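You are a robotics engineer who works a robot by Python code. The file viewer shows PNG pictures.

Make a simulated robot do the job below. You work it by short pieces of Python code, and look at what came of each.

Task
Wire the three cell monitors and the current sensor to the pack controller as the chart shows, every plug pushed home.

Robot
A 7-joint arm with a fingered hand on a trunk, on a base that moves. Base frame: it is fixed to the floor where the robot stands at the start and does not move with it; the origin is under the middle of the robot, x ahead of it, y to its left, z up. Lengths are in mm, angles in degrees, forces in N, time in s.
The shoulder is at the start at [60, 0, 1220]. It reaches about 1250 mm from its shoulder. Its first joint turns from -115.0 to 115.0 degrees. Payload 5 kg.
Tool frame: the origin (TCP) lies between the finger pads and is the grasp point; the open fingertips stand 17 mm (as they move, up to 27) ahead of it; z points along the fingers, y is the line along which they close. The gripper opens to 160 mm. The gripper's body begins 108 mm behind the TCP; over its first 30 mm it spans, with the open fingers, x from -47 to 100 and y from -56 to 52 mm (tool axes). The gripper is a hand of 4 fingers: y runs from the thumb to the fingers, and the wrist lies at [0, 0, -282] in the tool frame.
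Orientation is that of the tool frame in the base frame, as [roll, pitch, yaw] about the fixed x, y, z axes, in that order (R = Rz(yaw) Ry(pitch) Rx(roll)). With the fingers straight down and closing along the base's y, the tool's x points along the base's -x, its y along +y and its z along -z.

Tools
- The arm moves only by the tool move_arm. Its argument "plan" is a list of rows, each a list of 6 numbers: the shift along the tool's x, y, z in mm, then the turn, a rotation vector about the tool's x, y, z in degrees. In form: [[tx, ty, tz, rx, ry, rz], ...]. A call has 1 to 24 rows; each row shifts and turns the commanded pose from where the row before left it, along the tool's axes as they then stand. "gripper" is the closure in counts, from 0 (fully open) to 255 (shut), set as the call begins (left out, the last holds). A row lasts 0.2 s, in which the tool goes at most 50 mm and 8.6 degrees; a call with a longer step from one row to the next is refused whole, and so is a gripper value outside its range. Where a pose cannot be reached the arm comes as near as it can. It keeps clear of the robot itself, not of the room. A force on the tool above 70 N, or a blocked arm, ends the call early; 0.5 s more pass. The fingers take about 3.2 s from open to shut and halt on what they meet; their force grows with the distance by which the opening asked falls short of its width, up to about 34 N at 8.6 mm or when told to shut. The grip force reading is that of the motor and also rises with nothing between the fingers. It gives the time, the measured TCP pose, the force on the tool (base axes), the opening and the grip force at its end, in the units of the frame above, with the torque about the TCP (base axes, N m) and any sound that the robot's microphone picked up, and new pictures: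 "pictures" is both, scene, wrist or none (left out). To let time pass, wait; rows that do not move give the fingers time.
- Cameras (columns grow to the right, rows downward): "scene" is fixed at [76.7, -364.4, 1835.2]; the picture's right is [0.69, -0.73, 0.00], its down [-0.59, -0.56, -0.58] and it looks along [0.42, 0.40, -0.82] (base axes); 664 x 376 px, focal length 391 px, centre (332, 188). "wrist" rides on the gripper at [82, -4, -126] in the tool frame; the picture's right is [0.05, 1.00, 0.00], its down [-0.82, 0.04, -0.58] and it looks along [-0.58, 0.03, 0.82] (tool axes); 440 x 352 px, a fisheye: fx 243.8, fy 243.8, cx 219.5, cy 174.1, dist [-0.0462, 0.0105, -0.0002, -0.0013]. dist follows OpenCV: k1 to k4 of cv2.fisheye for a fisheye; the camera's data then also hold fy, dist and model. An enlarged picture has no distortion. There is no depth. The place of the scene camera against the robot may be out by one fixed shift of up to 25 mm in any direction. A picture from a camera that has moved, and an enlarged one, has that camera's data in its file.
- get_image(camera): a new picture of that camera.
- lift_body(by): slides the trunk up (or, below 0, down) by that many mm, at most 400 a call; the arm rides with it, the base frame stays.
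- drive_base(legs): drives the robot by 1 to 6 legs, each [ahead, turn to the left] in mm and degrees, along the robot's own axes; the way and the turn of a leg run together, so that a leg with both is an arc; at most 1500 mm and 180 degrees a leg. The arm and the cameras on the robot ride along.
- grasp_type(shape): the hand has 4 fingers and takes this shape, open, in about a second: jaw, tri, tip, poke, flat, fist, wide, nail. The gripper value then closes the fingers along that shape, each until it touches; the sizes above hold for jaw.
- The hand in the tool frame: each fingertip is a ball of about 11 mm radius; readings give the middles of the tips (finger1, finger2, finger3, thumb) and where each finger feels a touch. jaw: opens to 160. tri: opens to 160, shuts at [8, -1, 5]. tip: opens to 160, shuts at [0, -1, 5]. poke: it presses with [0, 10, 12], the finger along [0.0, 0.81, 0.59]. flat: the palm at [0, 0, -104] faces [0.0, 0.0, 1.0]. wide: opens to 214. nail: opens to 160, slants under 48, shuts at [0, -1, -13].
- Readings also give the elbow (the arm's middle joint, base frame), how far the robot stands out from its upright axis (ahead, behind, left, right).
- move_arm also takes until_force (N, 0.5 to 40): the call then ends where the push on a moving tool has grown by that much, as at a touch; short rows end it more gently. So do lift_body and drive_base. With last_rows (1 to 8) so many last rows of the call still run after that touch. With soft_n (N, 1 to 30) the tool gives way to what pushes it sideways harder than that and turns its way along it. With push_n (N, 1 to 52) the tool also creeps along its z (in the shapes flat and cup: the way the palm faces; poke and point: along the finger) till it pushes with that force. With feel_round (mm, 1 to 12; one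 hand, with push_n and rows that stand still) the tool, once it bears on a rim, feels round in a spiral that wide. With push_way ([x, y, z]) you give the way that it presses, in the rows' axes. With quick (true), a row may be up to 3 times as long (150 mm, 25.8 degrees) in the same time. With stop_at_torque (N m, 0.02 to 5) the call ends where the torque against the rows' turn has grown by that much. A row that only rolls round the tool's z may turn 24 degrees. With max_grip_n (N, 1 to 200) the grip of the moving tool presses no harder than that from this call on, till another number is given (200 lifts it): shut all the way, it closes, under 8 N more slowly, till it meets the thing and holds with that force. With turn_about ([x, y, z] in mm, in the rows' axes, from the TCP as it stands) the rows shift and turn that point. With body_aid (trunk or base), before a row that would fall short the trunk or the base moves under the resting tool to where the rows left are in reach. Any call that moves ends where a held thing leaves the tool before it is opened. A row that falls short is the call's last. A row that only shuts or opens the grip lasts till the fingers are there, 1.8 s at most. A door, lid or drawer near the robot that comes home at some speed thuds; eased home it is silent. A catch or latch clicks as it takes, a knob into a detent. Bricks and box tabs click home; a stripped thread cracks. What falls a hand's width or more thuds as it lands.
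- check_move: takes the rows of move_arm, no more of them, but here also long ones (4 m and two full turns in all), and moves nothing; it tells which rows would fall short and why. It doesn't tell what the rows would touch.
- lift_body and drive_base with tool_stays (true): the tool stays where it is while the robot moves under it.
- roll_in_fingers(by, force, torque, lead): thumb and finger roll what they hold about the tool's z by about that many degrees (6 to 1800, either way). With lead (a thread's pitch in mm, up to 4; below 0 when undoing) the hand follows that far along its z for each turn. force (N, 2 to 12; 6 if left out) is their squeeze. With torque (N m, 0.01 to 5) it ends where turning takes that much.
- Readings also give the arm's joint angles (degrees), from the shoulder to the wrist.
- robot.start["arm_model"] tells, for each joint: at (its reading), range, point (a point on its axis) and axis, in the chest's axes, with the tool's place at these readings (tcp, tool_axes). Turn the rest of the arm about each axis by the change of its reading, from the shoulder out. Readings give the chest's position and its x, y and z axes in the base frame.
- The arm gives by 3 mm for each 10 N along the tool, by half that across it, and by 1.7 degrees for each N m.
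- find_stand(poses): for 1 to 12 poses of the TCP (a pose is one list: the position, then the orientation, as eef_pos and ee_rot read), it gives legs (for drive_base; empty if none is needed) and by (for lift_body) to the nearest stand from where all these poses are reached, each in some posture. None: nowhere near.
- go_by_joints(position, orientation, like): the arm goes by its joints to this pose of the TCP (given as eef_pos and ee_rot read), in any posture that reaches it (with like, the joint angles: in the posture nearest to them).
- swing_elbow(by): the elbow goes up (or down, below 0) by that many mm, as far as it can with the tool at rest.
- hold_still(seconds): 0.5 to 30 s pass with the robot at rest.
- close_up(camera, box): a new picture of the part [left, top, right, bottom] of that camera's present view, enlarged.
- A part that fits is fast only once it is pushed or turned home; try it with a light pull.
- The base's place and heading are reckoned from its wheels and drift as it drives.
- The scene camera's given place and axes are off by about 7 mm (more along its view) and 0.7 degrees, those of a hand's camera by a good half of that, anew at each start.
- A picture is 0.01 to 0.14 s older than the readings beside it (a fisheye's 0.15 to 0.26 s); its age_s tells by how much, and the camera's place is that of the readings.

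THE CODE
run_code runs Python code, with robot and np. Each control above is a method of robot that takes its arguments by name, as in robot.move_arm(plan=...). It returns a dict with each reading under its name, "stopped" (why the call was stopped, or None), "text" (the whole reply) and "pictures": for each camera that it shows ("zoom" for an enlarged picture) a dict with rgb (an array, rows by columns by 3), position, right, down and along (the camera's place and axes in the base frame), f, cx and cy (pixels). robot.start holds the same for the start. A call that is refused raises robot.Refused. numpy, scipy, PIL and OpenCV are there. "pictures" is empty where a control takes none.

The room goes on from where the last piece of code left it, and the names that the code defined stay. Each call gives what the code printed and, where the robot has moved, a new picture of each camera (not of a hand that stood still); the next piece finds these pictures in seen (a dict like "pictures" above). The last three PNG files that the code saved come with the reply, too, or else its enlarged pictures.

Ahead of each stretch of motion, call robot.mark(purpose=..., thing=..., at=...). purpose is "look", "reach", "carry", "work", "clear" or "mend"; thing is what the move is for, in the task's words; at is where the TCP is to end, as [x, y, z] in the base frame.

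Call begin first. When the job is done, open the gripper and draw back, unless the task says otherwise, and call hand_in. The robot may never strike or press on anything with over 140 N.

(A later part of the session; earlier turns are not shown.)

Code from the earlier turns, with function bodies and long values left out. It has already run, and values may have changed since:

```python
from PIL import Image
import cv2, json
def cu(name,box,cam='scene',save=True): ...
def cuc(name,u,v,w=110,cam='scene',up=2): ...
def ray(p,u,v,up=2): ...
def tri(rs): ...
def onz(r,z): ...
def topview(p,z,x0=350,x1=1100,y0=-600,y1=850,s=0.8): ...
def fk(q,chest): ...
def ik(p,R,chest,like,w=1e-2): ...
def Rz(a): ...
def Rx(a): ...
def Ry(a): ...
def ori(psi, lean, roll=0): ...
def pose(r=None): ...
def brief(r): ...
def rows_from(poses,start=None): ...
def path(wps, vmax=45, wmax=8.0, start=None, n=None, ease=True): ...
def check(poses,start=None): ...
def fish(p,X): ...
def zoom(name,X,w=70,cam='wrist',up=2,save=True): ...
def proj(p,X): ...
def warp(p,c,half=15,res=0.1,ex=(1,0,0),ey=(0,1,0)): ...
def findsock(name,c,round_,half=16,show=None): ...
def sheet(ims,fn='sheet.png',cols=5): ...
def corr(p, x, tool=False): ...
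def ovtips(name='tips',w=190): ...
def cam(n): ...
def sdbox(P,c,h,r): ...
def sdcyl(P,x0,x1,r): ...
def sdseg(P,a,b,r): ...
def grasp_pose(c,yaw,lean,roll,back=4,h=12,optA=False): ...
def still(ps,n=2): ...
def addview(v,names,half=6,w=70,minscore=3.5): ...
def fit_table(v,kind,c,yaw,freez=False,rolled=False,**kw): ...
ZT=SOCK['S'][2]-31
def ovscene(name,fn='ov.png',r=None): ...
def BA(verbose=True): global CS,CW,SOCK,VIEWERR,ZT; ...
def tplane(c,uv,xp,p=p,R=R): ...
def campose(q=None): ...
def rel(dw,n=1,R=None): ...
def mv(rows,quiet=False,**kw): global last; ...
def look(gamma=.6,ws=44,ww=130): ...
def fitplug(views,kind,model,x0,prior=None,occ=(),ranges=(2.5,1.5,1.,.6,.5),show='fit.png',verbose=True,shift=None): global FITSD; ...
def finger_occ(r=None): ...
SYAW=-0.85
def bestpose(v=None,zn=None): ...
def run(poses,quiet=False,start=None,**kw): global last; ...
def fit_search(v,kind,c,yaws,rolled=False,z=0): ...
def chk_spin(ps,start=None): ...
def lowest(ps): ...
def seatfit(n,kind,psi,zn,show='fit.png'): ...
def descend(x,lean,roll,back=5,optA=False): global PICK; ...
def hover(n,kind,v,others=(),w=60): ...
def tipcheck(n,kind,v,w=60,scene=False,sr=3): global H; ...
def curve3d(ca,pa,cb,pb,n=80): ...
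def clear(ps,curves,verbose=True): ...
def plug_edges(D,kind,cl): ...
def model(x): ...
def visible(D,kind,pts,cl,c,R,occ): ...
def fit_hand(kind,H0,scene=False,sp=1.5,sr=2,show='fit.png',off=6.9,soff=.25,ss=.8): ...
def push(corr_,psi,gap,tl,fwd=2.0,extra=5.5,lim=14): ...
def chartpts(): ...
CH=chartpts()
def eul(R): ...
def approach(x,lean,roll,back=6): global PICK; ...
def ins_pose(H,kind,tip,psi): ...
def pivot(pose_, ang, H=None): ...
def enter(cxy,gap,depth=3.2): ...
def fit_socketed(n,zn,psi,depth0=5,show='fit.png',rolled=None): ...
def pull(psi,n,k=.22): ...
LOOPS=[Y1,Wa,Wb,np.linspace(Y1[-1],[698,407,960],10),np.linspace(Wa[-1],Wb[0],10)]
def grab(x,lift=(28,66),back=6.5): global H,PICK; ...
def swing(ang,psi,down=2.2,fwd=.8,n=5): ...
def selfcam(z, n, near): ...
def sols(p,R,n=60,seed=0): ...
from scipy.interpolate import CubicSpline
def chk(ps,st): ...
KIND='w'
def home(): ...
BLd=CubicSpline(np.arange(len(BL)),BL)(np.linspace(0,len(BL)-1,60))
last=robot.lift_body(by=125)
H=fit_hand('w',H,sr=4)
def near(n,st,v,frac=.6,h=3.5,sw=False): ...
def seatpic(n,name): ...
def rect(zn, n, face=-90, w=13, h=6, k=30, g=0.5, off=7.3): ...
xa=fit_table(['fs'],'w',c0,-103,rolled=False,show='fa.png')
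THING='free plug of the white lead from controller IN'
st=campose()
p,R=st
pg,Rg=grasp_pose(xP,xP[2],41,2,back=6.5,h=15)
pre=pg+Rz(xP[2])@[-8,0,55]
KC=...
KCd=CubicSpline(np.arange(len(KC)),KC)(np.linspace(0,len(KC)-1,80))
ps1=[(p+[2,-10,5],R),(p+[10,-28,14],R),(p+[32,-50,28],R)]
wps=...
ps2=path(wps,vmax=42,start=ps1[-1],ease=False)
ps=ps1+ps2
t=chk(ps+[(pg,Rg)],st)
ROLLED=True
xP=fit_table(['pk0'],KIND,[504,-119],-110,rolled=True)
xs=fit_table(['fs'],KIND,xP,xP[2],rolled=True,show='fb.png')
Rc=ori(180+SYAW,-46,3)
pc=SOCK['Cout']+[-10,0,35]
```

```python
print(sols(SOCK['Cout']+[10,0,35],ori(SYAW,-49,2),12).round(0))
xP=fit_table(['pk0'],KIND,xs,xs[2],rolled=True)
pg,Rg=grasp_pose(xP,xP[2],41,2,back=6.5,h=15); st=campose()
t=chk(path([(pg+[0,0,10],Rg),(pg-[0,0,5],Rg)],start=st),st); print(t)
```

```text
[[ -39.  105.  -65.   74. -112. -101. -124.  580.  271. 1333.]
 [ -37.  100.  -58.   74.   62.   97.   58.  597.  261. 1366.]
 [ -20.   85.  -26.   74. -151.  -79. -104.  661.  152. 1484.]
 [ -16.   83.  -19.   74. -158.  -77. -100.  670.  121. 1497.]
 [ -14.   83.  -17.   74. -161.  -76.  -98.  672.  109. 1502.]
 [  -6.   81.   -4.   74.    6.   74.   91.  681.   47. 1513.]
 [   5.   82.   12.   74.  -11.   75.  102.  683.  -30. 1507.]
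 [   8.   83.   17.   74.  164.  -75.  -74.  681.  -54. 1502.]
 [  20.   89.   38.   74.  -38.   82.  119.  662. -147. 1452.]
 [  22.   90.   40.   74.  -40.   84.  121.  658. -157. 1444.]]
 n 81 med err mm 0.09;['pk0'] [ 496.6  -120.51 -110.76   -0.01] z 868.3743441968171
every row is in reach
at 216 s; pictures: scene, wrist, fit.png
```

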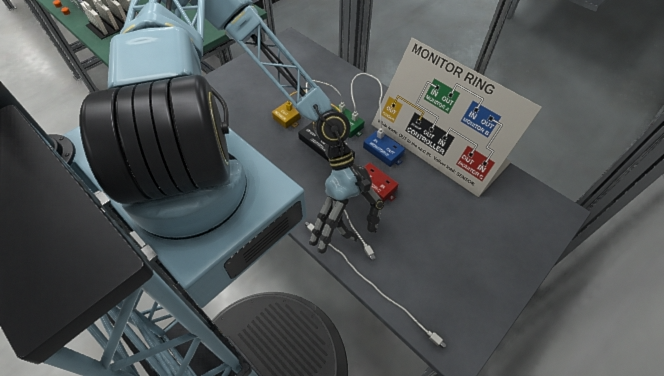

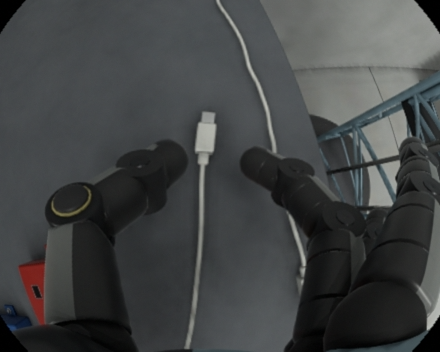

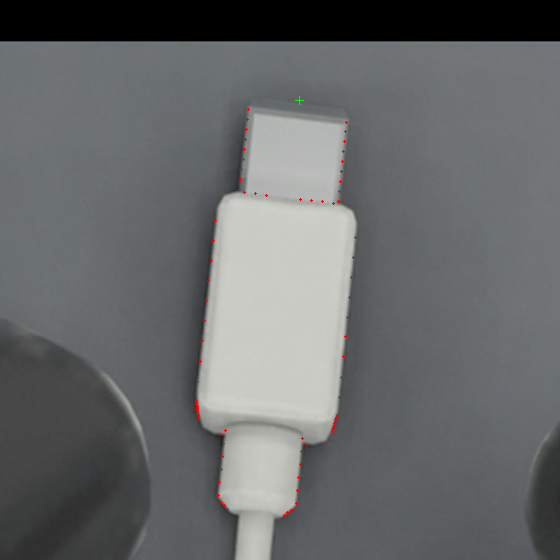

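```python
xP[:2]+=Rz(xP[2])[:2,1]*1.0
xP=descend(xP,41,2,6.5)
```

```text
{'stopped': "stopped in row 14: the force on the tool changed by as much as was asked; the commanded pose now lies on the row's line, as far along as the tool got", 'time': 219.3, 'eef_pos': [502.9, -112.4, 881.2], 'ee_rot': [177.4, -40.7, -108.8], 'ft_force': [0.8, 0.2, 1.4], 'moment': [-0.04, -0.03, 0.02], 'width': 30.2, 'gripper_force': 0.0, 'fingertips': [[29.6, 124.0, -14.8], [0.1, 26.5, 6.0], [-30.1, 125.0, -15.0], [-0.5, -27.8, 4.2]], 'joint angles': [-56.3, 95.7, -39.4, 120.8, 74.1, 26.0, 162.8], 'elbow': [480.9, 394.7, 1395.2]}
touch: [-, -, -, [-8.5, -31.6, 19.1]] | joints allow a turn about the tool's z of: [10.0, -360.0] | stopped in row 14: the force on the tool changed by as much as was asked; the commanded pose now lies on the row's line, as far along as the tool got
err [ 0.1 -2.   6.6] [ 0.24 -0.09  0.28]
pinch height 15.588459469454165
 n 90 med err mm 0.08;['pk'] [ 494.5  -122.27 -110.85   -0.01] z 868.3736789829287
pinch rel plug [-7.1   3.13  7.84]
at 219 s; pictures: scene, wrist, fit.png
```

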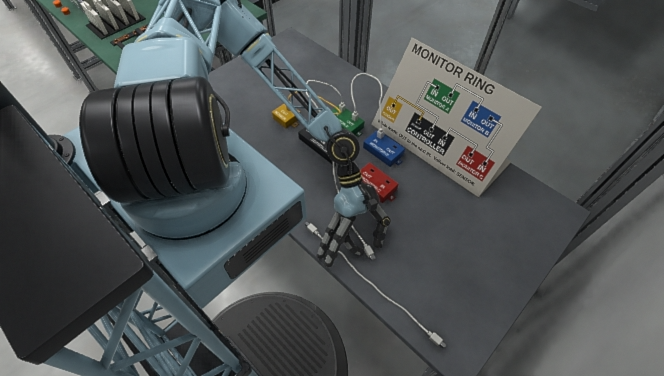

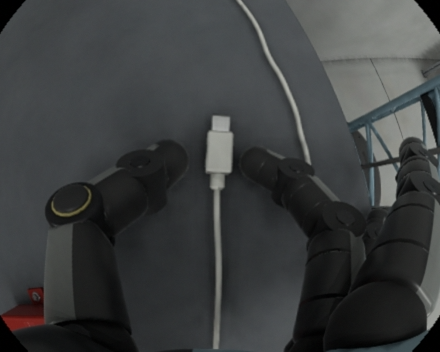

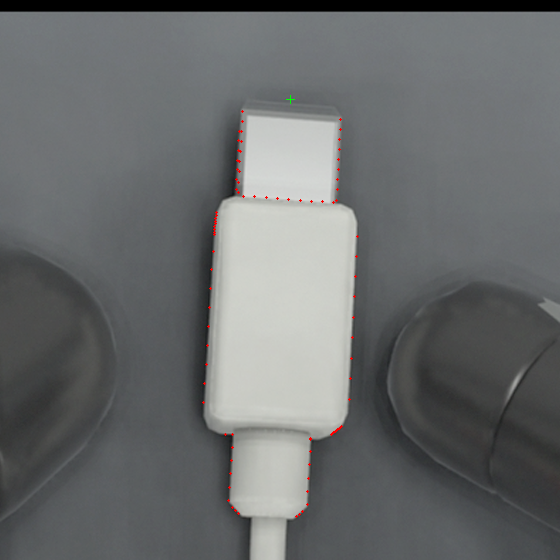

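```python
grab(xP,lift=(26,66))
PSI=SYAW; st=campose(); p,R=st
ph,Rh=ins_pose(H,'w',SOCK['Cout']+[24,0,22],PSI); print(ph,eul(Rh))
res=[]
for (l1,l2) in [(25,0),(15,-15),(30,10)]:
    wps=[(np.array([570,-65,985]),ori(-85,l1,0)),(np.array([650,-20,1000]),ori(-45,l2,0)),(np.array([715,28,990]),ori(-10,-35,0)),(ph,Rh)]
    ps=path(wps,vmax=42,start=st); print((l1,l2),len(ps),chk(ps+[ins_pose(H,'w',SOCK['Cout']+[0,0,-4],PSI)],st)[:170]); res.append(ps)
ps=res[0]; chk_spin(ps,st); clear(ps,LOOPS+[BLd]); clear(ps,[CH+[10,0,0]])
```

```text
{'stopped': None, 'time': 220.3, 'eef_pos': [499.5, -112.1, 879.3], 'ee_rot': [177.3, -40.6, -108.7], 'ft_force': [0.4, 0.6, 0.2], 'moment': [-0.02, -0.02, -0.02], 'width': 10.5, 'gripper_force': 7.4, 'fingertips': [[29.6, 124.0, -14.8], [-0.1, 17.2, 7.0], [-30.1, 125.0, -15.0], [-0.2, -19.2, 4.7]], 'joint angles': [-56.4, 95.5, -39.1, 121.0, 74.2, 25.9, 162.8], 'elbow': [477.6, 397.5, 1396.9]}
mean force: [0.07, -0.05, 0.22] | touch: [-, [0.2, 7.6, 7.1], -, [-2.0, -11.3, 7.8]] | joints allow a turn about the tool's z of: [10.0, -360.0]
{'stopped': None, 'time': 221.8, 'eef_pos': [509.5, -87.9, 955.1], 'ee_rot': [177.3, -40.6, -108.7], 'ft_force': [0.4, 0.1, 0.0], 'moment': [-0.02, -0.01, 0.01], 'width': 14.1, 'gripper_force': 6.4, 'fingertips': [[29.3, 95.1, 3.8], [-0.1, 15.8, 6.3], [-30.2, 95.7, 4.2], [0.1, -18.8, 4.3]], 'joint angles': [-60.8, 88.8, -44.3, 126.5, 68.3, 30.2, 164.9], 'elbow': [454.7, 421.3, 1457.8]}
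touch: [-, [0.4, 8.5, 5.7], -, [0.1, -8.4, 3.4]] | joints allow a turn about the tool's z of: [10.0, -360.0]
 n 53 med err mm 0.07;
 dx [ 0.2  -0.22 -1.3   0.33 -1.25 -0.73 -0.    0.   -1.09]
 pinch in plug frame [-6.64  7.05  0.25] axis in tool [ 0.74 -0.01  0.67] angle from z 48.0 y in tool [ 0.67  0.03 -0.74]
[727.89  36.98 952.95] [179.41861022062977, 47.99695685142514, 0.48768406074896087]
(25, 0) 19 every row is in reach
(15, -15) 19 every row is in reach
(30, 10) 20 every row is in reach
rows 19 sum turn [   6.09  -85.69 -101.52] max 21.7 7.9
218/13(931) 232/13(941) 241/13(949) 235/11(952) 221/11(954) 207/11(955) 194/11(956) 181/11(957) 170/11(956) 159/11(956) 145/11(954) 130/11(951) 116/11(949) 103/11(947) 91/11(944) 80/11(941) 67/11(933) 43/13(914) 31/13(905)
292/11(931) 285/11(941) 279/11(949) 273/11(952) 265/11(954) 257/11(955) 250/11(956) 240/14(957) 227/14(956) 215/14(956) 205/14(954) 196/12(951) 168/12(949) 141/12(947) 116/12(944) 94/12(941) 70/12(933) 43/12(914) 31/13(905)
at 222 s; pictures: scene, wrist, fit.png
```

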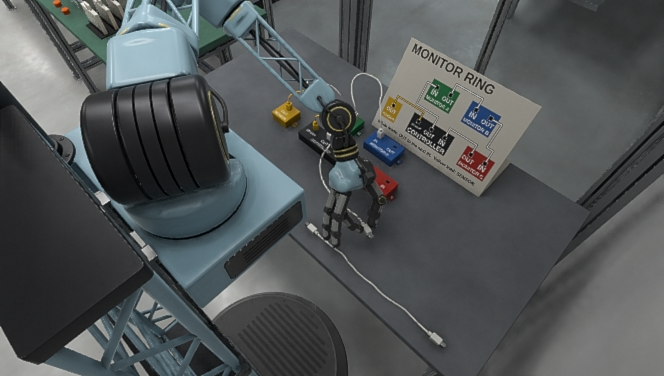

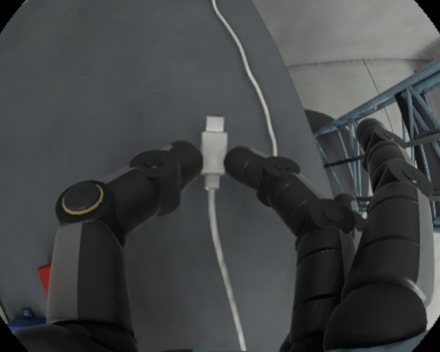

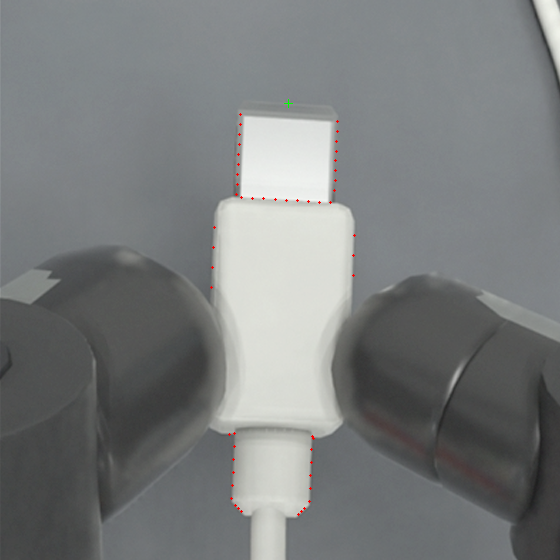

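```python
ph,Rh=ins_pose(H,'w',SOCK['Cout']+[-3,0,22],PSI)
wps=[(np.array([570,-62,985]),ori(-85,25,0)),(np.array([635,-20,998]),ori(-45,0,0)),(np.array([688,28,985]),ori(-10,-35,0)),(ph,Rh)]
ps=path(wps,vmax=42,start=st); t=chk(ps+[ins_pose(H,'w',SOCK['Cout']+[0,0,-4],PSI)],st); print(t); assert 'every row' in t
clear(ps,LOOPS+[BLd]); clear(ps,[CH])
robot.mark(purpose='carry',thing=THING,at=ph.tolist())
run(still(ps,2),start=st)
H=fit_hand('w',H,sr=4)
st=hover('Cout','w','v29')
z=zoom('loops',[740,60,ZT+80],170,'scene')
```

```text
every row is in reach
217/13(931) 230/13(941) 239/13(949) 233/11(952) 220/11(953) 208/11(954) 197/11(955) 187/11(955) 178/11(955) 170/11(954) 157/11(952) 144/11(949) 132/11(946) 120/11(943) 109/11(940) 100/11(936) 76/12(929) 51/13(912) 39/13(905)
282/11(931) 275/11(941) 270/11(949) 265/11(952) 258/11(953) 252/11(954) 246/11(955) 239/14(955) 228/14(955) 219/14(954) 211/14(952) 202/12(949) 177/12(946) 152/12(943) 128/12(940) 106/12(936) 82/12(929) 56/12(912) 45/13(905)
{'stopped': None, 'time': 226.3, 'eef_pos': [699.7, 38.0, 949.5], 'ee_rot': [179.0, 47.8, 0.1], 'ft_force': [0.4, 0.1, 0.3], 'moment': [-0.01, 0.01, 0.01], 'width': 13.4, 'gripper_force': 6.8, 'fingertips': [[29.6, 95.1, 5.1], [-0.1, 15.8, 6.3], [-29.7, 95.0, 4.7], [0.1, -18.8, 4.3]], 'joint angles': [-35.0, 93.4, -51.6, 77.8, 53.9, 90.2, 58.1], 'elbow': [609.7, 256.4, 1425.1]}
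mean force: [0.74, 0.02, -0.86] | touch: [-, [0.1, 8.2, 6.1], -, [-0.1, -8.1, 3.6]] | joints allow a turn about the tool's z of: [120.0, -300.0]
err [-0.5 -1.4 -1.6] [-0.43 -0.24 -0.07]
 n 76 med err mm 0.07;
 dx [ 0.02 -0.19 -0.1   0.81  3.31 -0.42  0.    0.   -0.95]
 pinch in plug frame [-6.6   6.96  0.44] axis in tool [ 0.78 -0.02  0.62] angle from z 51.3 y in tool [ 0.63  0.04 -0.78]
tmp [692.83  35.56 894.18] th -0.0 size 10.00 13.80 score 5.2
tip rel [-1.42  0.48 19.87] axis [ 0.06  0.01 -1.  ] plug y [ 1.   -0.02  0.06] viewerr [-0.49 -0.15 -0.06  0.01 -0.03 -0.01]
at 226 s; pictures: scene, wrist, fit.png, socks.png, loops.png
```

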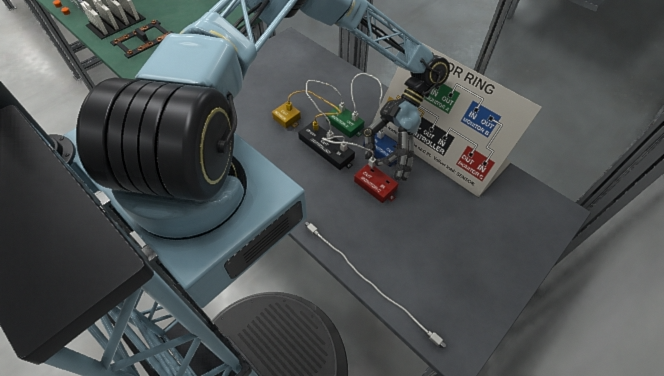

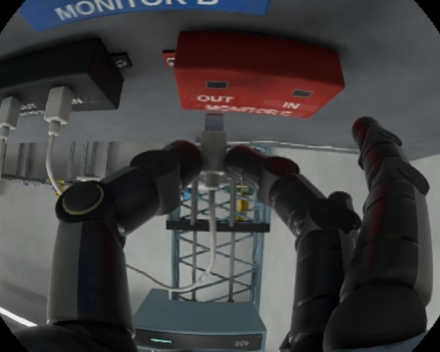

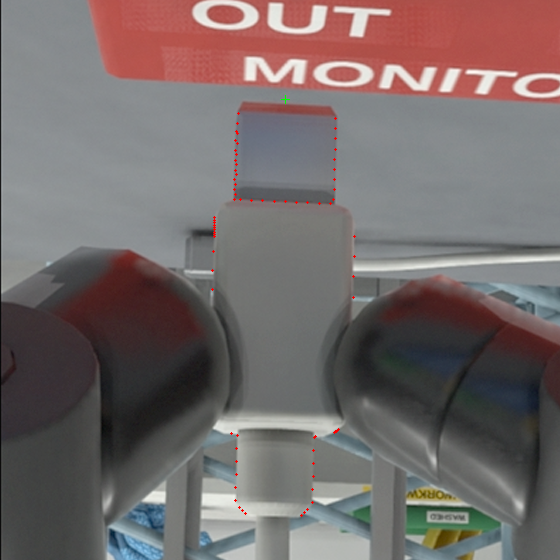

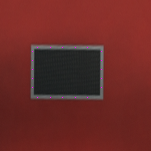

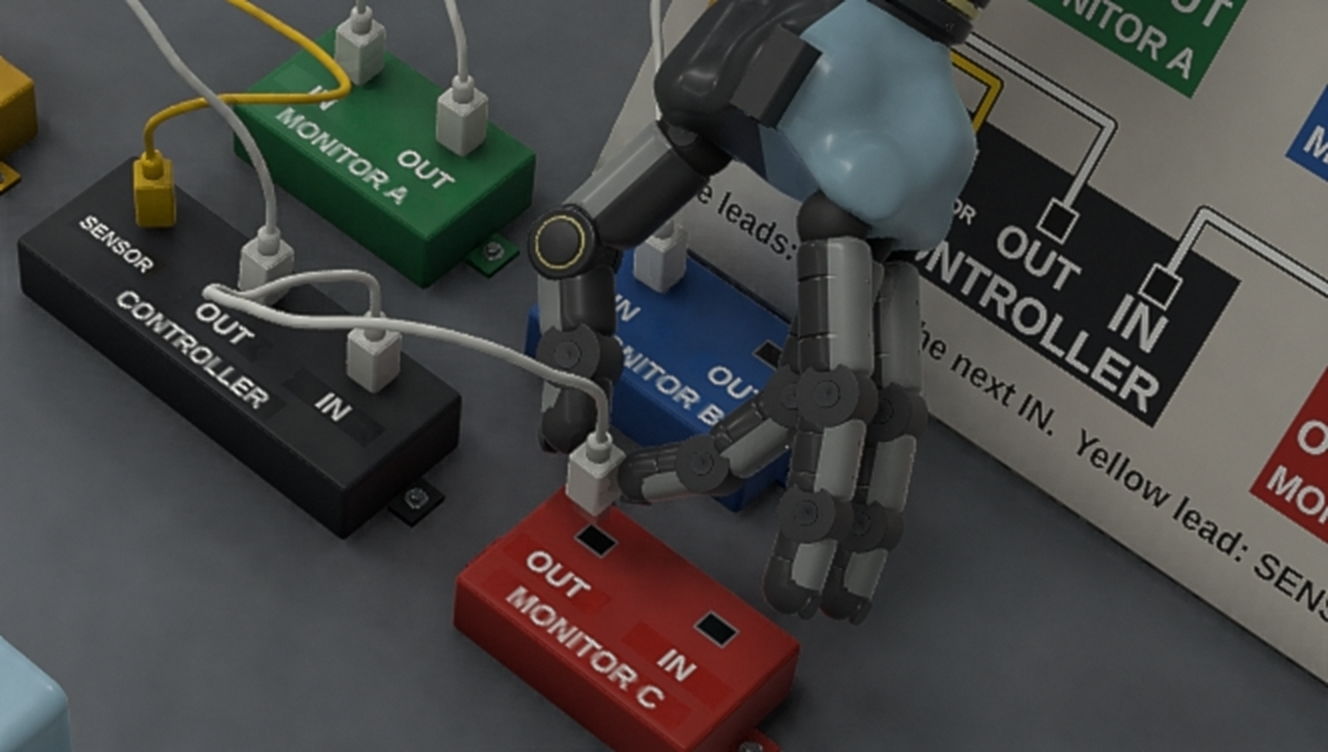

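```python
for n in['Kin','Kout']: zoom('bk_'+n,SOCK[n]+[6,0,3],26,save=False)
tip=near('Cout',st,'v30',frac=.6,sw=True)
z=zoom('sc_tip',SOCK['Cout']+[0,0,10],26,'scene')
```

```text
every row is in reach
{'stopped': None, 'time': 227.5, 'eef_pos': [703.1, 38.1, 933.9], 'ee_rot': [178.4, 49.8, -0.2], 'ft_force': [0.6, 0.3, 0.3], 'moment': [0.02, 0.0, 0.02], 'width': 13.4, 'gripper_force': 6.6, 'fingertips': [[29.6, 95.1, 5.1], [-0.1, 15.8, 6.3], [-29.7, 95.0, 4.7], [0.1, -18.8, 4.3]], 'joint angles': [-33.7, 96.0, -51.5, 73.7, 53.8, 92.4, 59.7], 'elbow': [611.7, 246.4, 1400.5]}
mean force: [-0.16, -0.24, -0.18] | touch: [-, [-0.1, 8.1, 6.1], -, [0.0, -7.4, 4.7]] | joints allow a turn about the tool's z of: [110.0, -300.0]
err [-0.6  0.8 -0.1] [-0.02 -0.02 -0.17]
 n 69 med err mm 0.06;
 dx [ 0.03 -0.26  0.04 -0.3   0.   -0.12  0.    0.   -0.76]
 pinch in plug frame [-6.65  6.98  0.7 ] axis in tool [ 0.78 -0.02  0.63] angle from z 51.3 y in tool [ 0.63  0.03 -0.78]
 tip rel socket [-0.62  0.96  3.38] by eef [-0.09  2.41  2.85] axis [ 0.03  0.   -1.  ] plug y [ 1.   -0.02  0.03]
tmp [693.89  37.44 894.22] th -0.0 size 9.80 13.60 score 4.1
 tip rel seen socket [-0.9  -0.03  3.38]
at 227 s; pictures: scene, wrist, fit.png, tip.png, sc_tip.png
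```

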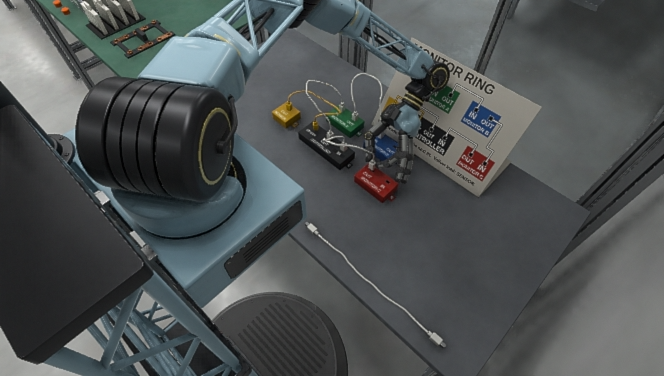

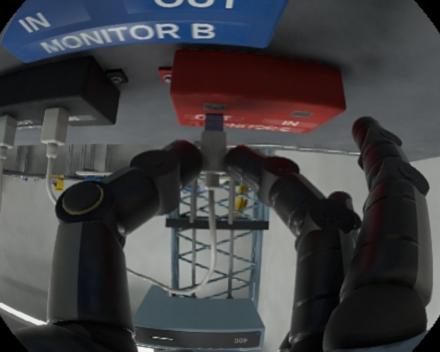

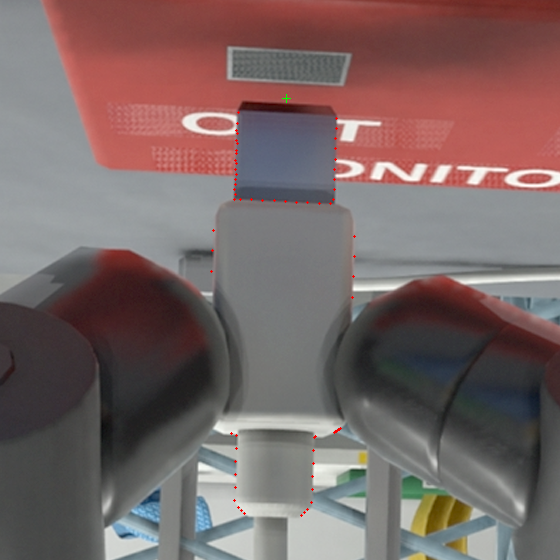

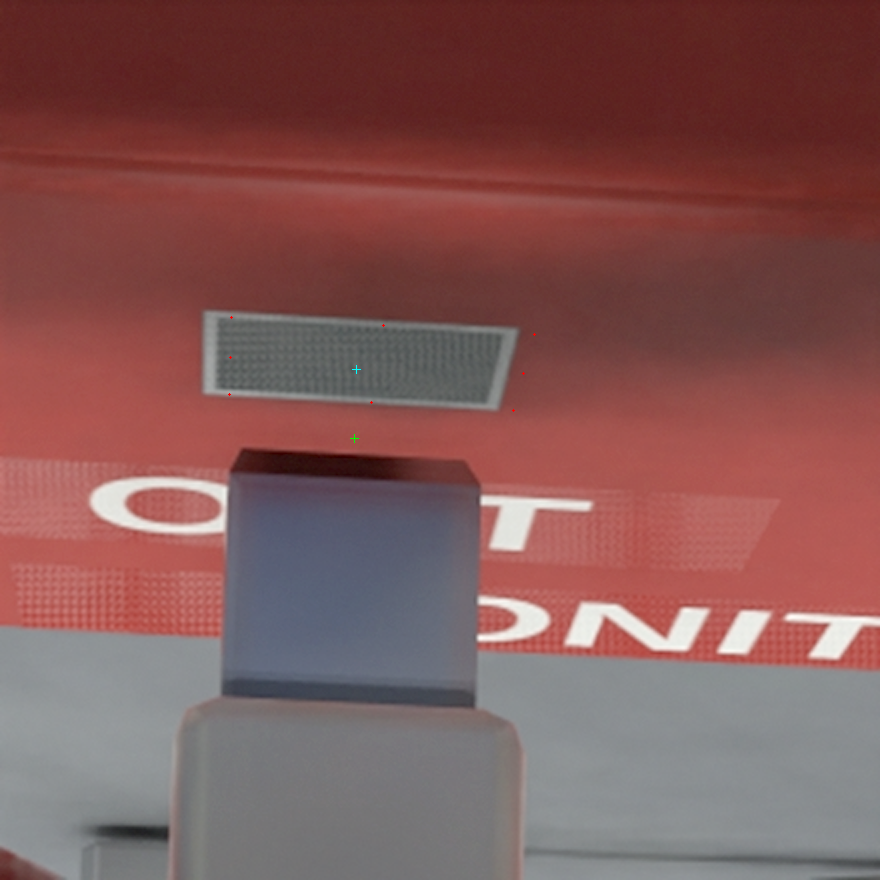

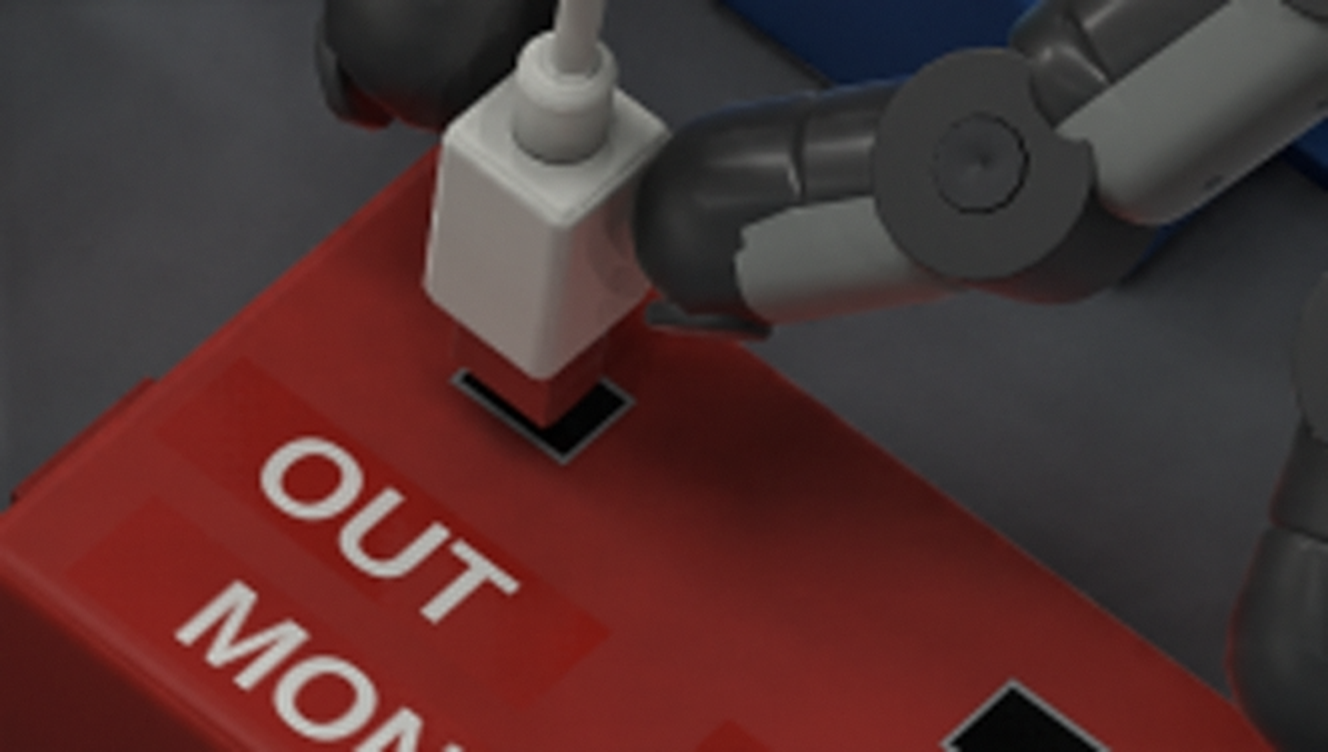

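```python
robot.mark(purpose='work',thing='white plug into C OUT',at=(pose()[0]+[0,0,-18]).tolist())
enter([1.5,0],3.8,depth=3.2)
z=zoom('ent',SOCK['Cout']+[0,0,6],70)
z=zoom('sc_tip',SOCK['Cout']+[0,0,10],26,'scene')
```

```text
{'stopped': None, 'time': 228.8, 'eef_pos': [705.0, 36.4, 927.6], 'ee_rot': [178.5, 49.8, -0.2], 'ft_force': [-0.1, 0.6, 0.5], 'moment': [0.03, 0.0, -0.02], 'width': 13.5, 'gripper_force': 5.8, 'fingertips': [[29.6, 95.1, 5.1], [-0.1, 15.8, 6.3], [-29.7, 95.0, 4.7], [0.1, -18.8, 4.3]], 'joint angles': [-33.2, 96.6, -51.2, 72.6, 53.9, 92.3, 60.2], 'elbow': [614.9, 243.5, 1395.2]}
touch: [-, [-0.4, 8.1, 5.1], -, [0.6, -8.4, 4.0]] | joints allow a turn about the tool's z of: [110.0, -300.0]
moved [ 1.23 -0.74 -6.65]
at 229 s; pictures: scene, wrist, ent.png, sc_tip.png
```

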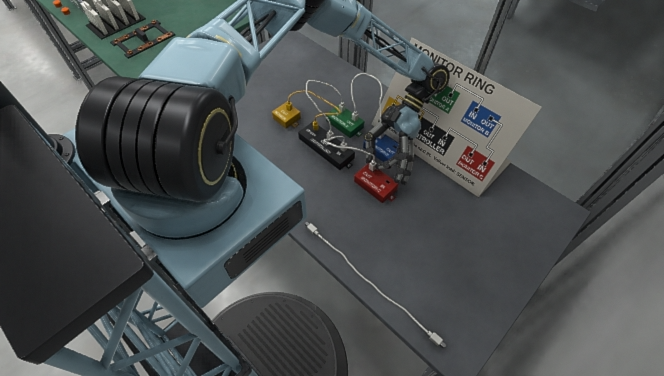

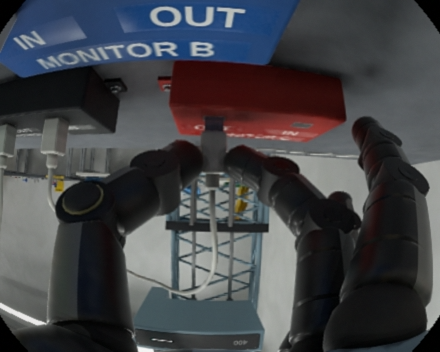

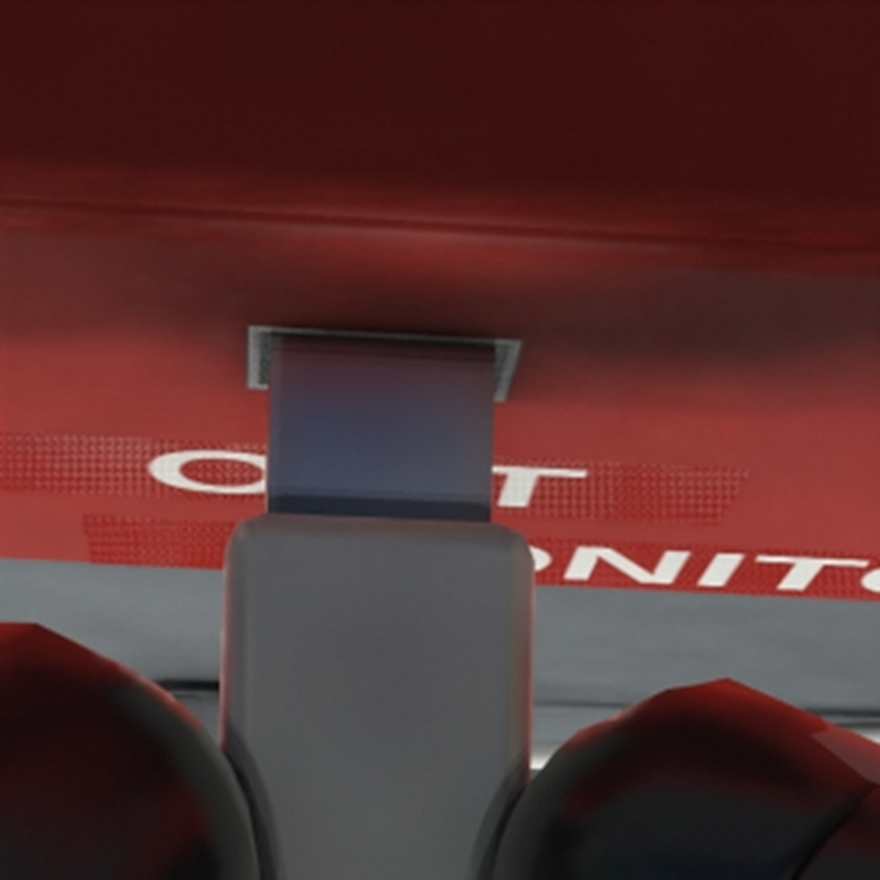

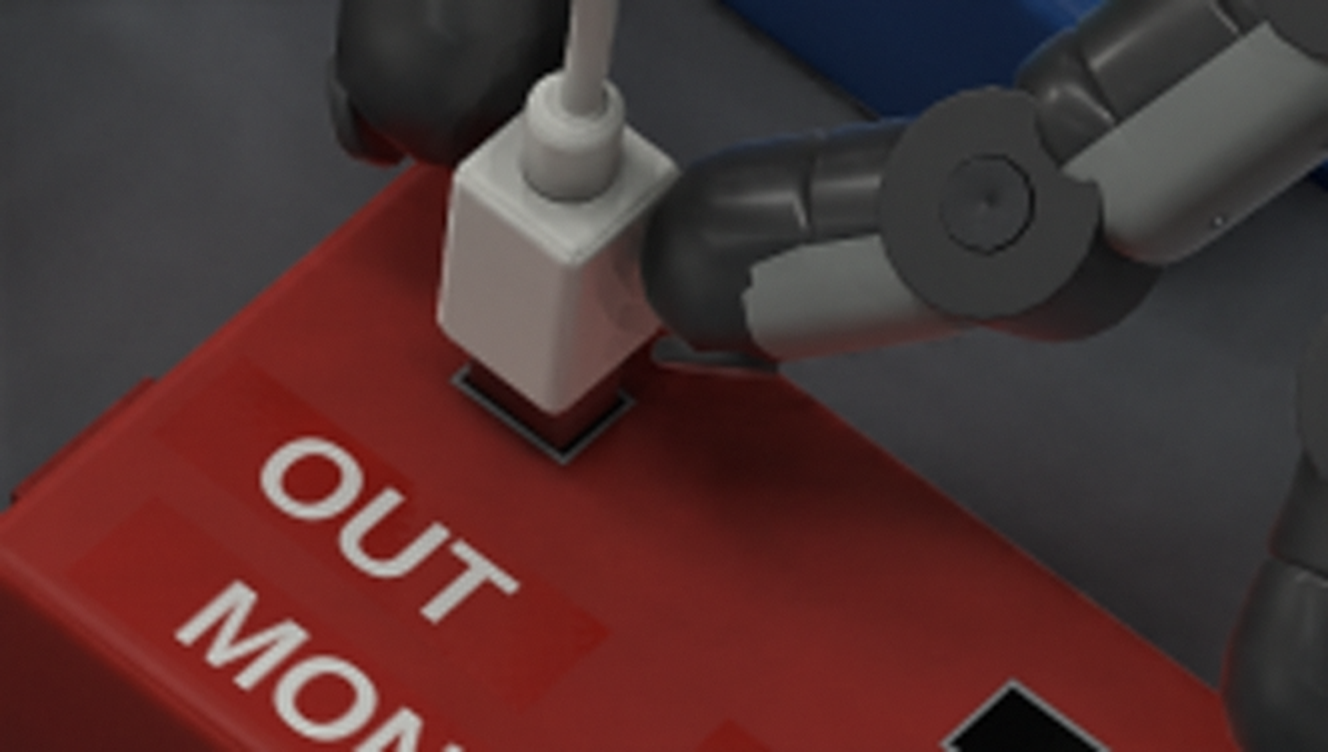

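```python
for n in['Kin','Kout']: zoom('bk2_'+n,SOCK[n]+[6,0,3],26,save=False)
ims=[rect('bk_Kin','Kin',0,w=16),rect('bk_Kout','Kout',0,w=16),rect('bk2_Kin','Kin',0,w=16),rect('bk2_Kout','Kout',0,w=16)]
Image.fromarray(np.vstack([np.hstack(ims[i:i+2]) for i in(0,2)])).save('gaps.png')
swing(28,PSI,n=4)
z=zoom('ent',SOCK['Cout']+[0,0,10],90)
```

```text
{'stopped': None, 'time': 230.4, 'eef_pos': [702.3, 36.3, 926.1], 'ee_rot': [179.3, 22.0, 0.6], 'ft_force': [-1.6, 0.2, 1.8], 'moment': [0.01, 0.09, -0.02], 'width': 13.4, 'gripper_force': 14.0, 'fingertips': [[29.6, 95.1, 5.1], [0.3, 14.4, 6.7], [-29.7, 95.0, 4.7], [0.1, -17.7, 3.2]], 'joint angles': [-42.5, 86.6, -50.6, 98.9, 71.8, 64.0, 44.4], 'elbow': [572.0, 313.7, 1483.7]}
touch: [-, [-0.9, 8.1, 5.9], -, [-1.5, -8.2, 3.6]] | joints allow a turn about the tool's z of: [130.0, -310.0]
err [ 0.4  0.4 -0.4] [ 0.34  0.26 -0.01]
at 231 s; pictures: scene, wrist, gaps.png, ent.png
```

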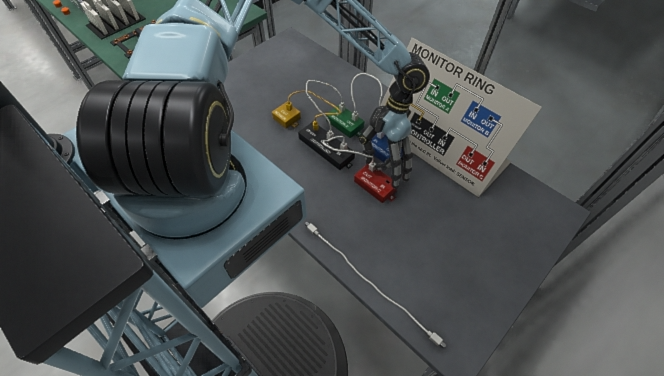

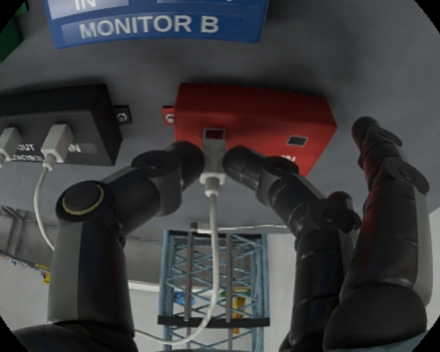

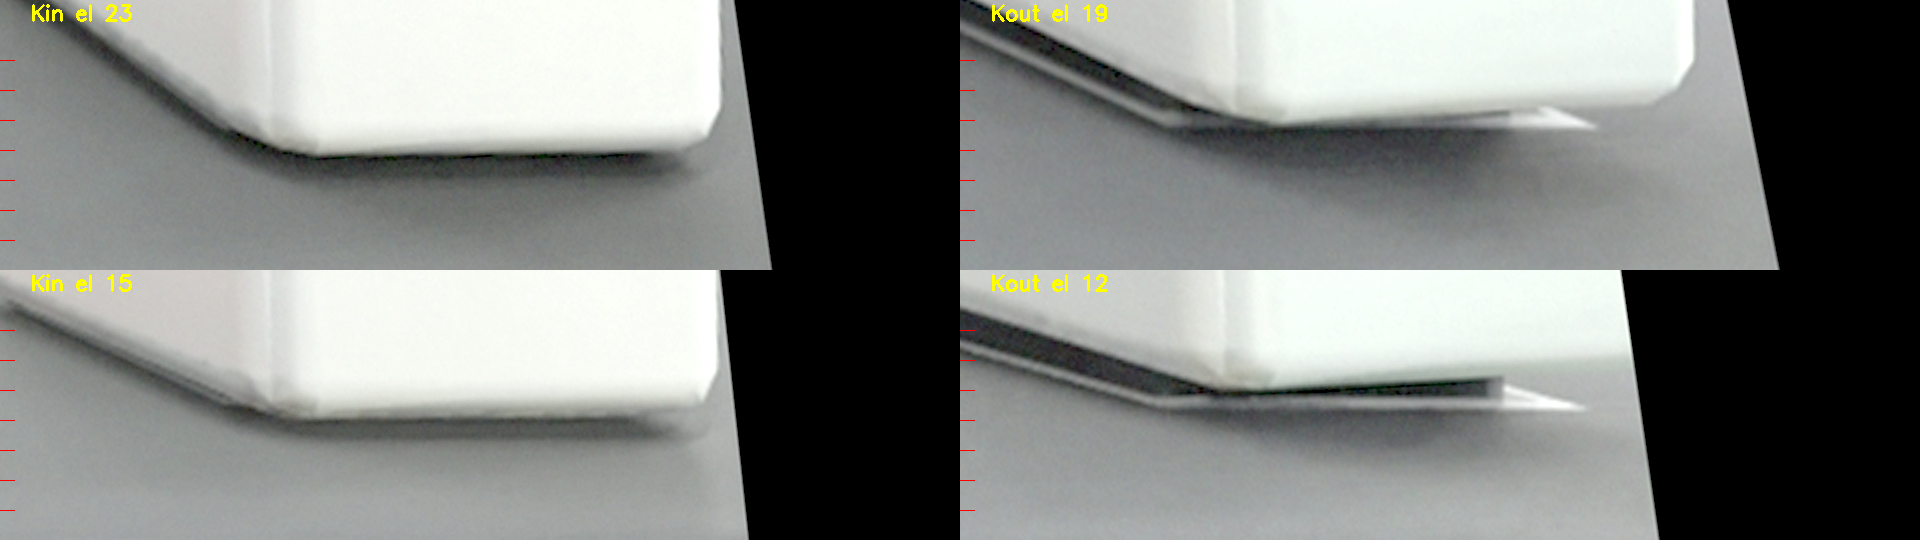

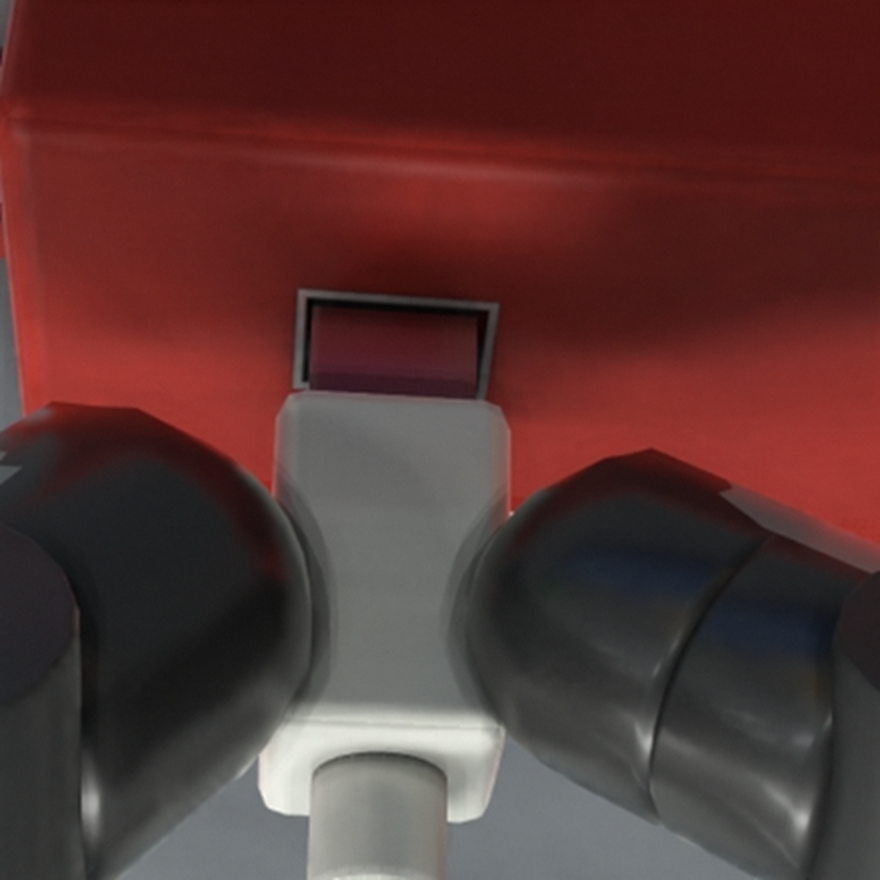

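```python
home()
```

```text
{'stopped': None, 'time': 232.7, 'eef_pos': [704.9, 37.0, 915.8], 'ee_rot': [179.3, 22.2, 0.6], 'ft_force': [-0.1, 1.0, 10.8], 'moment': [0.02, 0.11, 0.0], 'width': 13.0, 'gripper_force': 20.5, 'fingertips': [[29.6, 95.1, 5.1], [-0.1, 15.4, 5.3], [-29.7, 95.0, 4.7], [-0.2, -17.3, 2.5]], 'joint angles': [-41.9, 87.4, -50.0, 97.5, 71.8, 63.7, 45.0], 'elbow': [578.5, 307.1, 1474.6]}
touch: [-, [-1.0, 8.2, 5.0], -, [-0.6, -7.8, 3.2]] | joints allow a turn about the tool's z of: [130.0, -310.0] | heard: snap
moved [ 2.3  -1.55 -9.51]
['heard: snap']
at 233 s; pictures: scene, wrist
```

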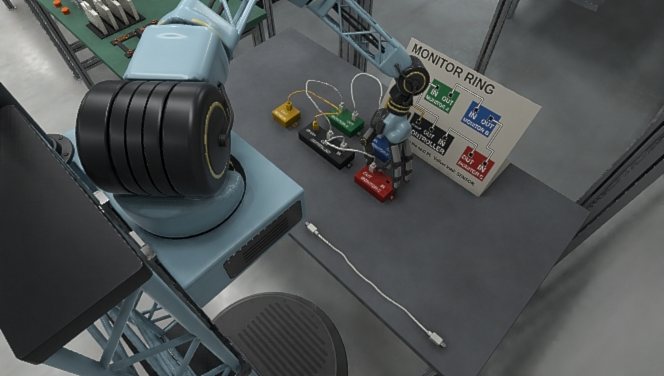

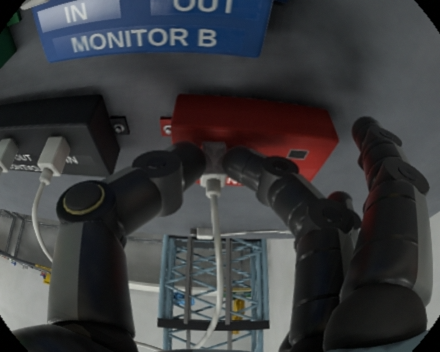

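```python
def scenes(ns,w=16):
    out=[]
    for n in ns:
        z=zoom('q_'+n,SOCK[n]+[0,0,10],w,'scene',save=False); im=np.clip((z['rgb']/255.)**.6*280,0,255).astype('u1'); h,W=im.shape[:2]; im=im[:,W//2-170:W//2+170].copy()
        cv2.putText(im,n,(5,22),0,.7,(255,255,0),2); out.append(im)
    while len(out)%5: out.append(out[0]*0)
    Image.fromarray(np.vstack([np.hstack(out[i:i+5]) for i in range(0,len(out),5)])).save('seats.png')
scenes(['Cout','Kin','Kout','Cs','S','Ain','Aout','Bin'],w=22)
for n in['Cout','Kin','Kout','Ain','Aout']: seatfit(n,'w',SYAW-90,'q_'+n,show=None)
a=seatpic('Cout','k_a'); Image.fromarray(a).resize((880,880),Image.LANCZOS).save('ab.png')
```

```text
n 66 med err mm 0.20; seated Cout side 0.48 gap -0.48 yaw -91.2
 n 64 med err mm 0.14; seated Kin side -0.18 gap -0.43 yaw -90.1
 n 65 med err mm 0.20; seated Kout side 1.47 gap 0.79 yaw -90.8
 n 70 med err mm 0.18; seated Ain side 0.18 gap -0.29 yaw -88.7
 n 71 med err mm 0.14; seated Aout side -0.41 gap 0.19 yaw -90.0
at 233 s; pictures: seats.png, ab.png
```

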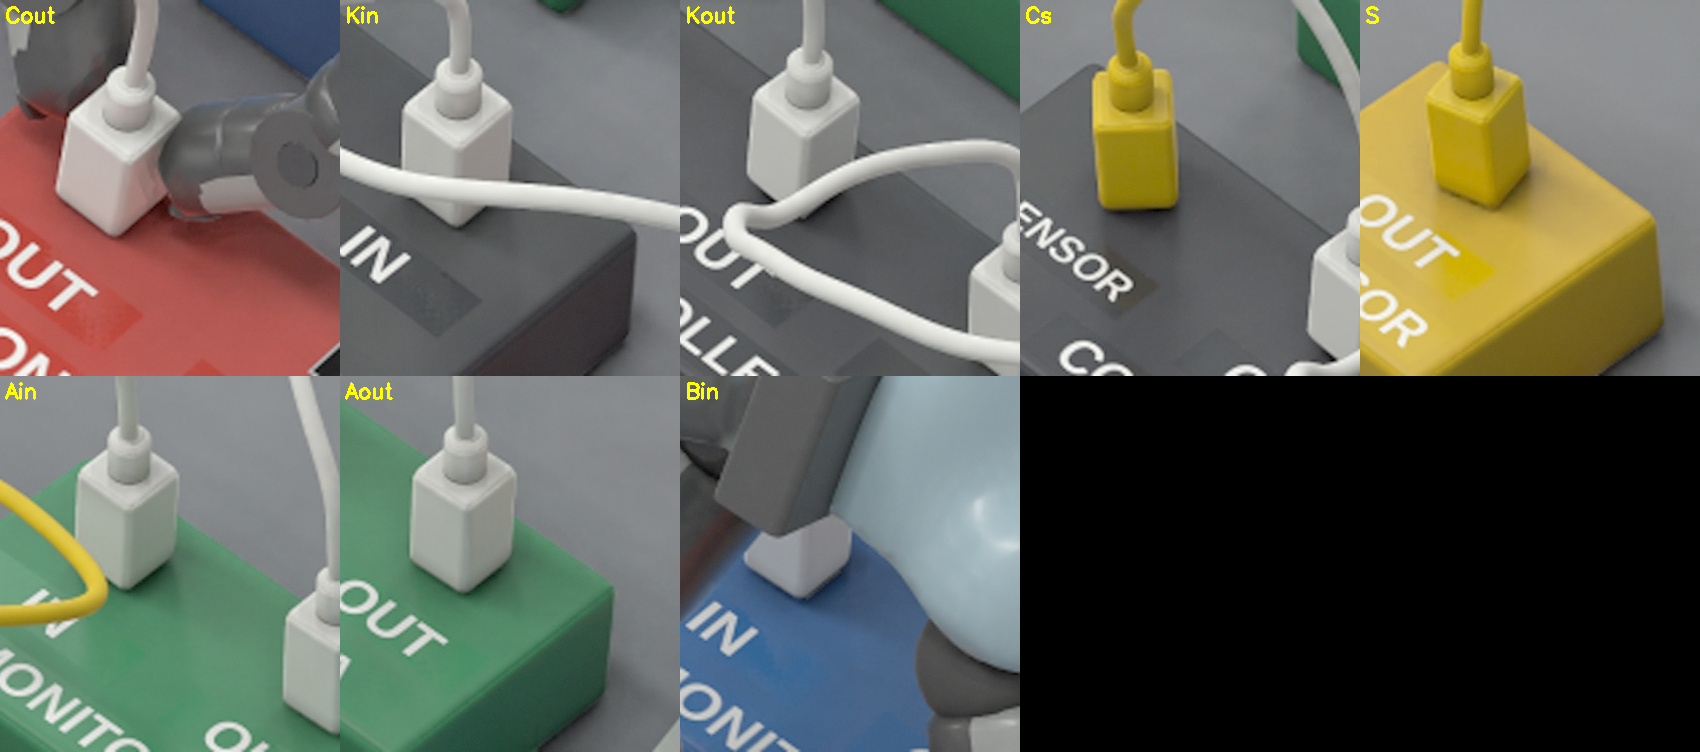

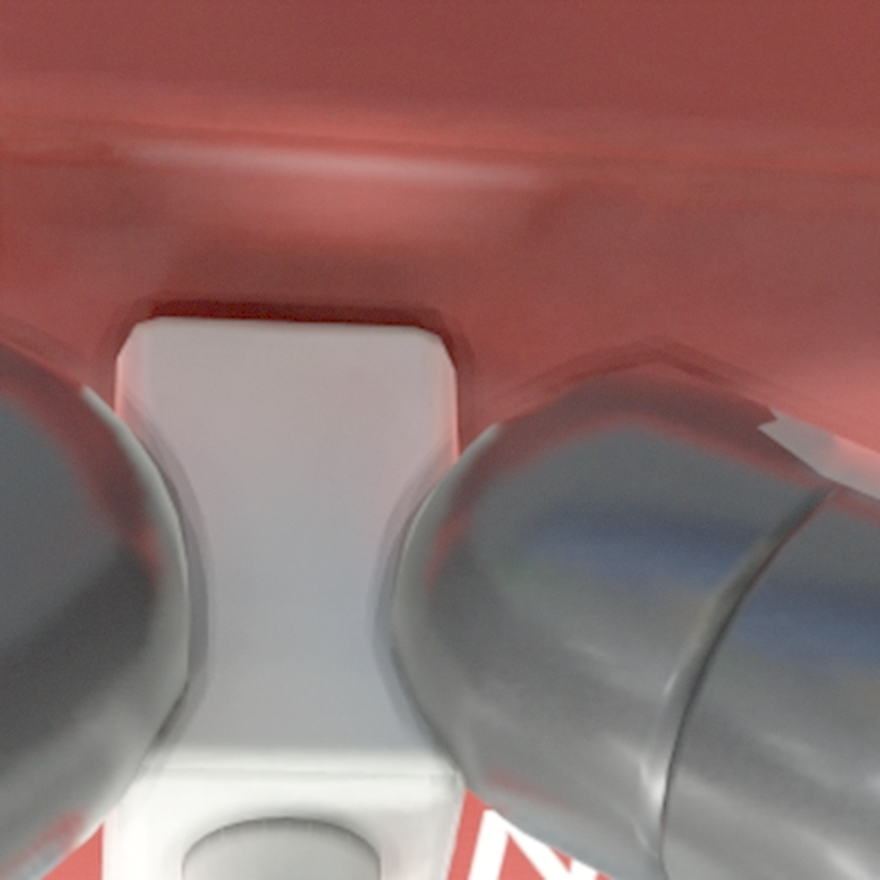

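```python
pull(PSI,'Cout',.12)
scenes(['Cout'],w=22); seatfit('Cout','w',SYAW-90,'q_Cout',show=None)
z=zoom('loops',[700,200,ZT+80],120,'scene')
```

```text
{'stopped': None, 'time': 233.8, 'eef_pos': [703.7, 37.5, 918.4], 'ee_rot': [179.3, 22.2, 0.6], 'ft_force': [0.5, -0.3, -1.5], 'moment': [-0.04, 0.01, -0.05], 'width': 12.5, 'gripper_force': 20.2, 'fingertips': [[29.6, 95.1, 5.1], [-0.1, 15.4, 5.3], [-29.7, 95.0, 4.7], [-0.2, -17.3, 2.5]], 'joint angles': [-42.0, 87.1, -49.9, 97.9, 71.8, 63.5, 44.9], 'elbow': [579.2, 310.4, 1477.2]}
mean force: [0.95, 0.0, -1.66] | touch: [-, [-1.4, 7.9, 6.4], -, [-1.4, -8.2, 4.4]] | joints allow a turn about the tool's z of: [130.0, -310.0]
moved [-0.74  0.98  1.08]
 n 63 med err mm 0.12; seated Cout side -0.18 gap -0.57 yaw -89.8
at 234 s; pictures: scene, wrist, seat2.png, seats.png, loops.png
```

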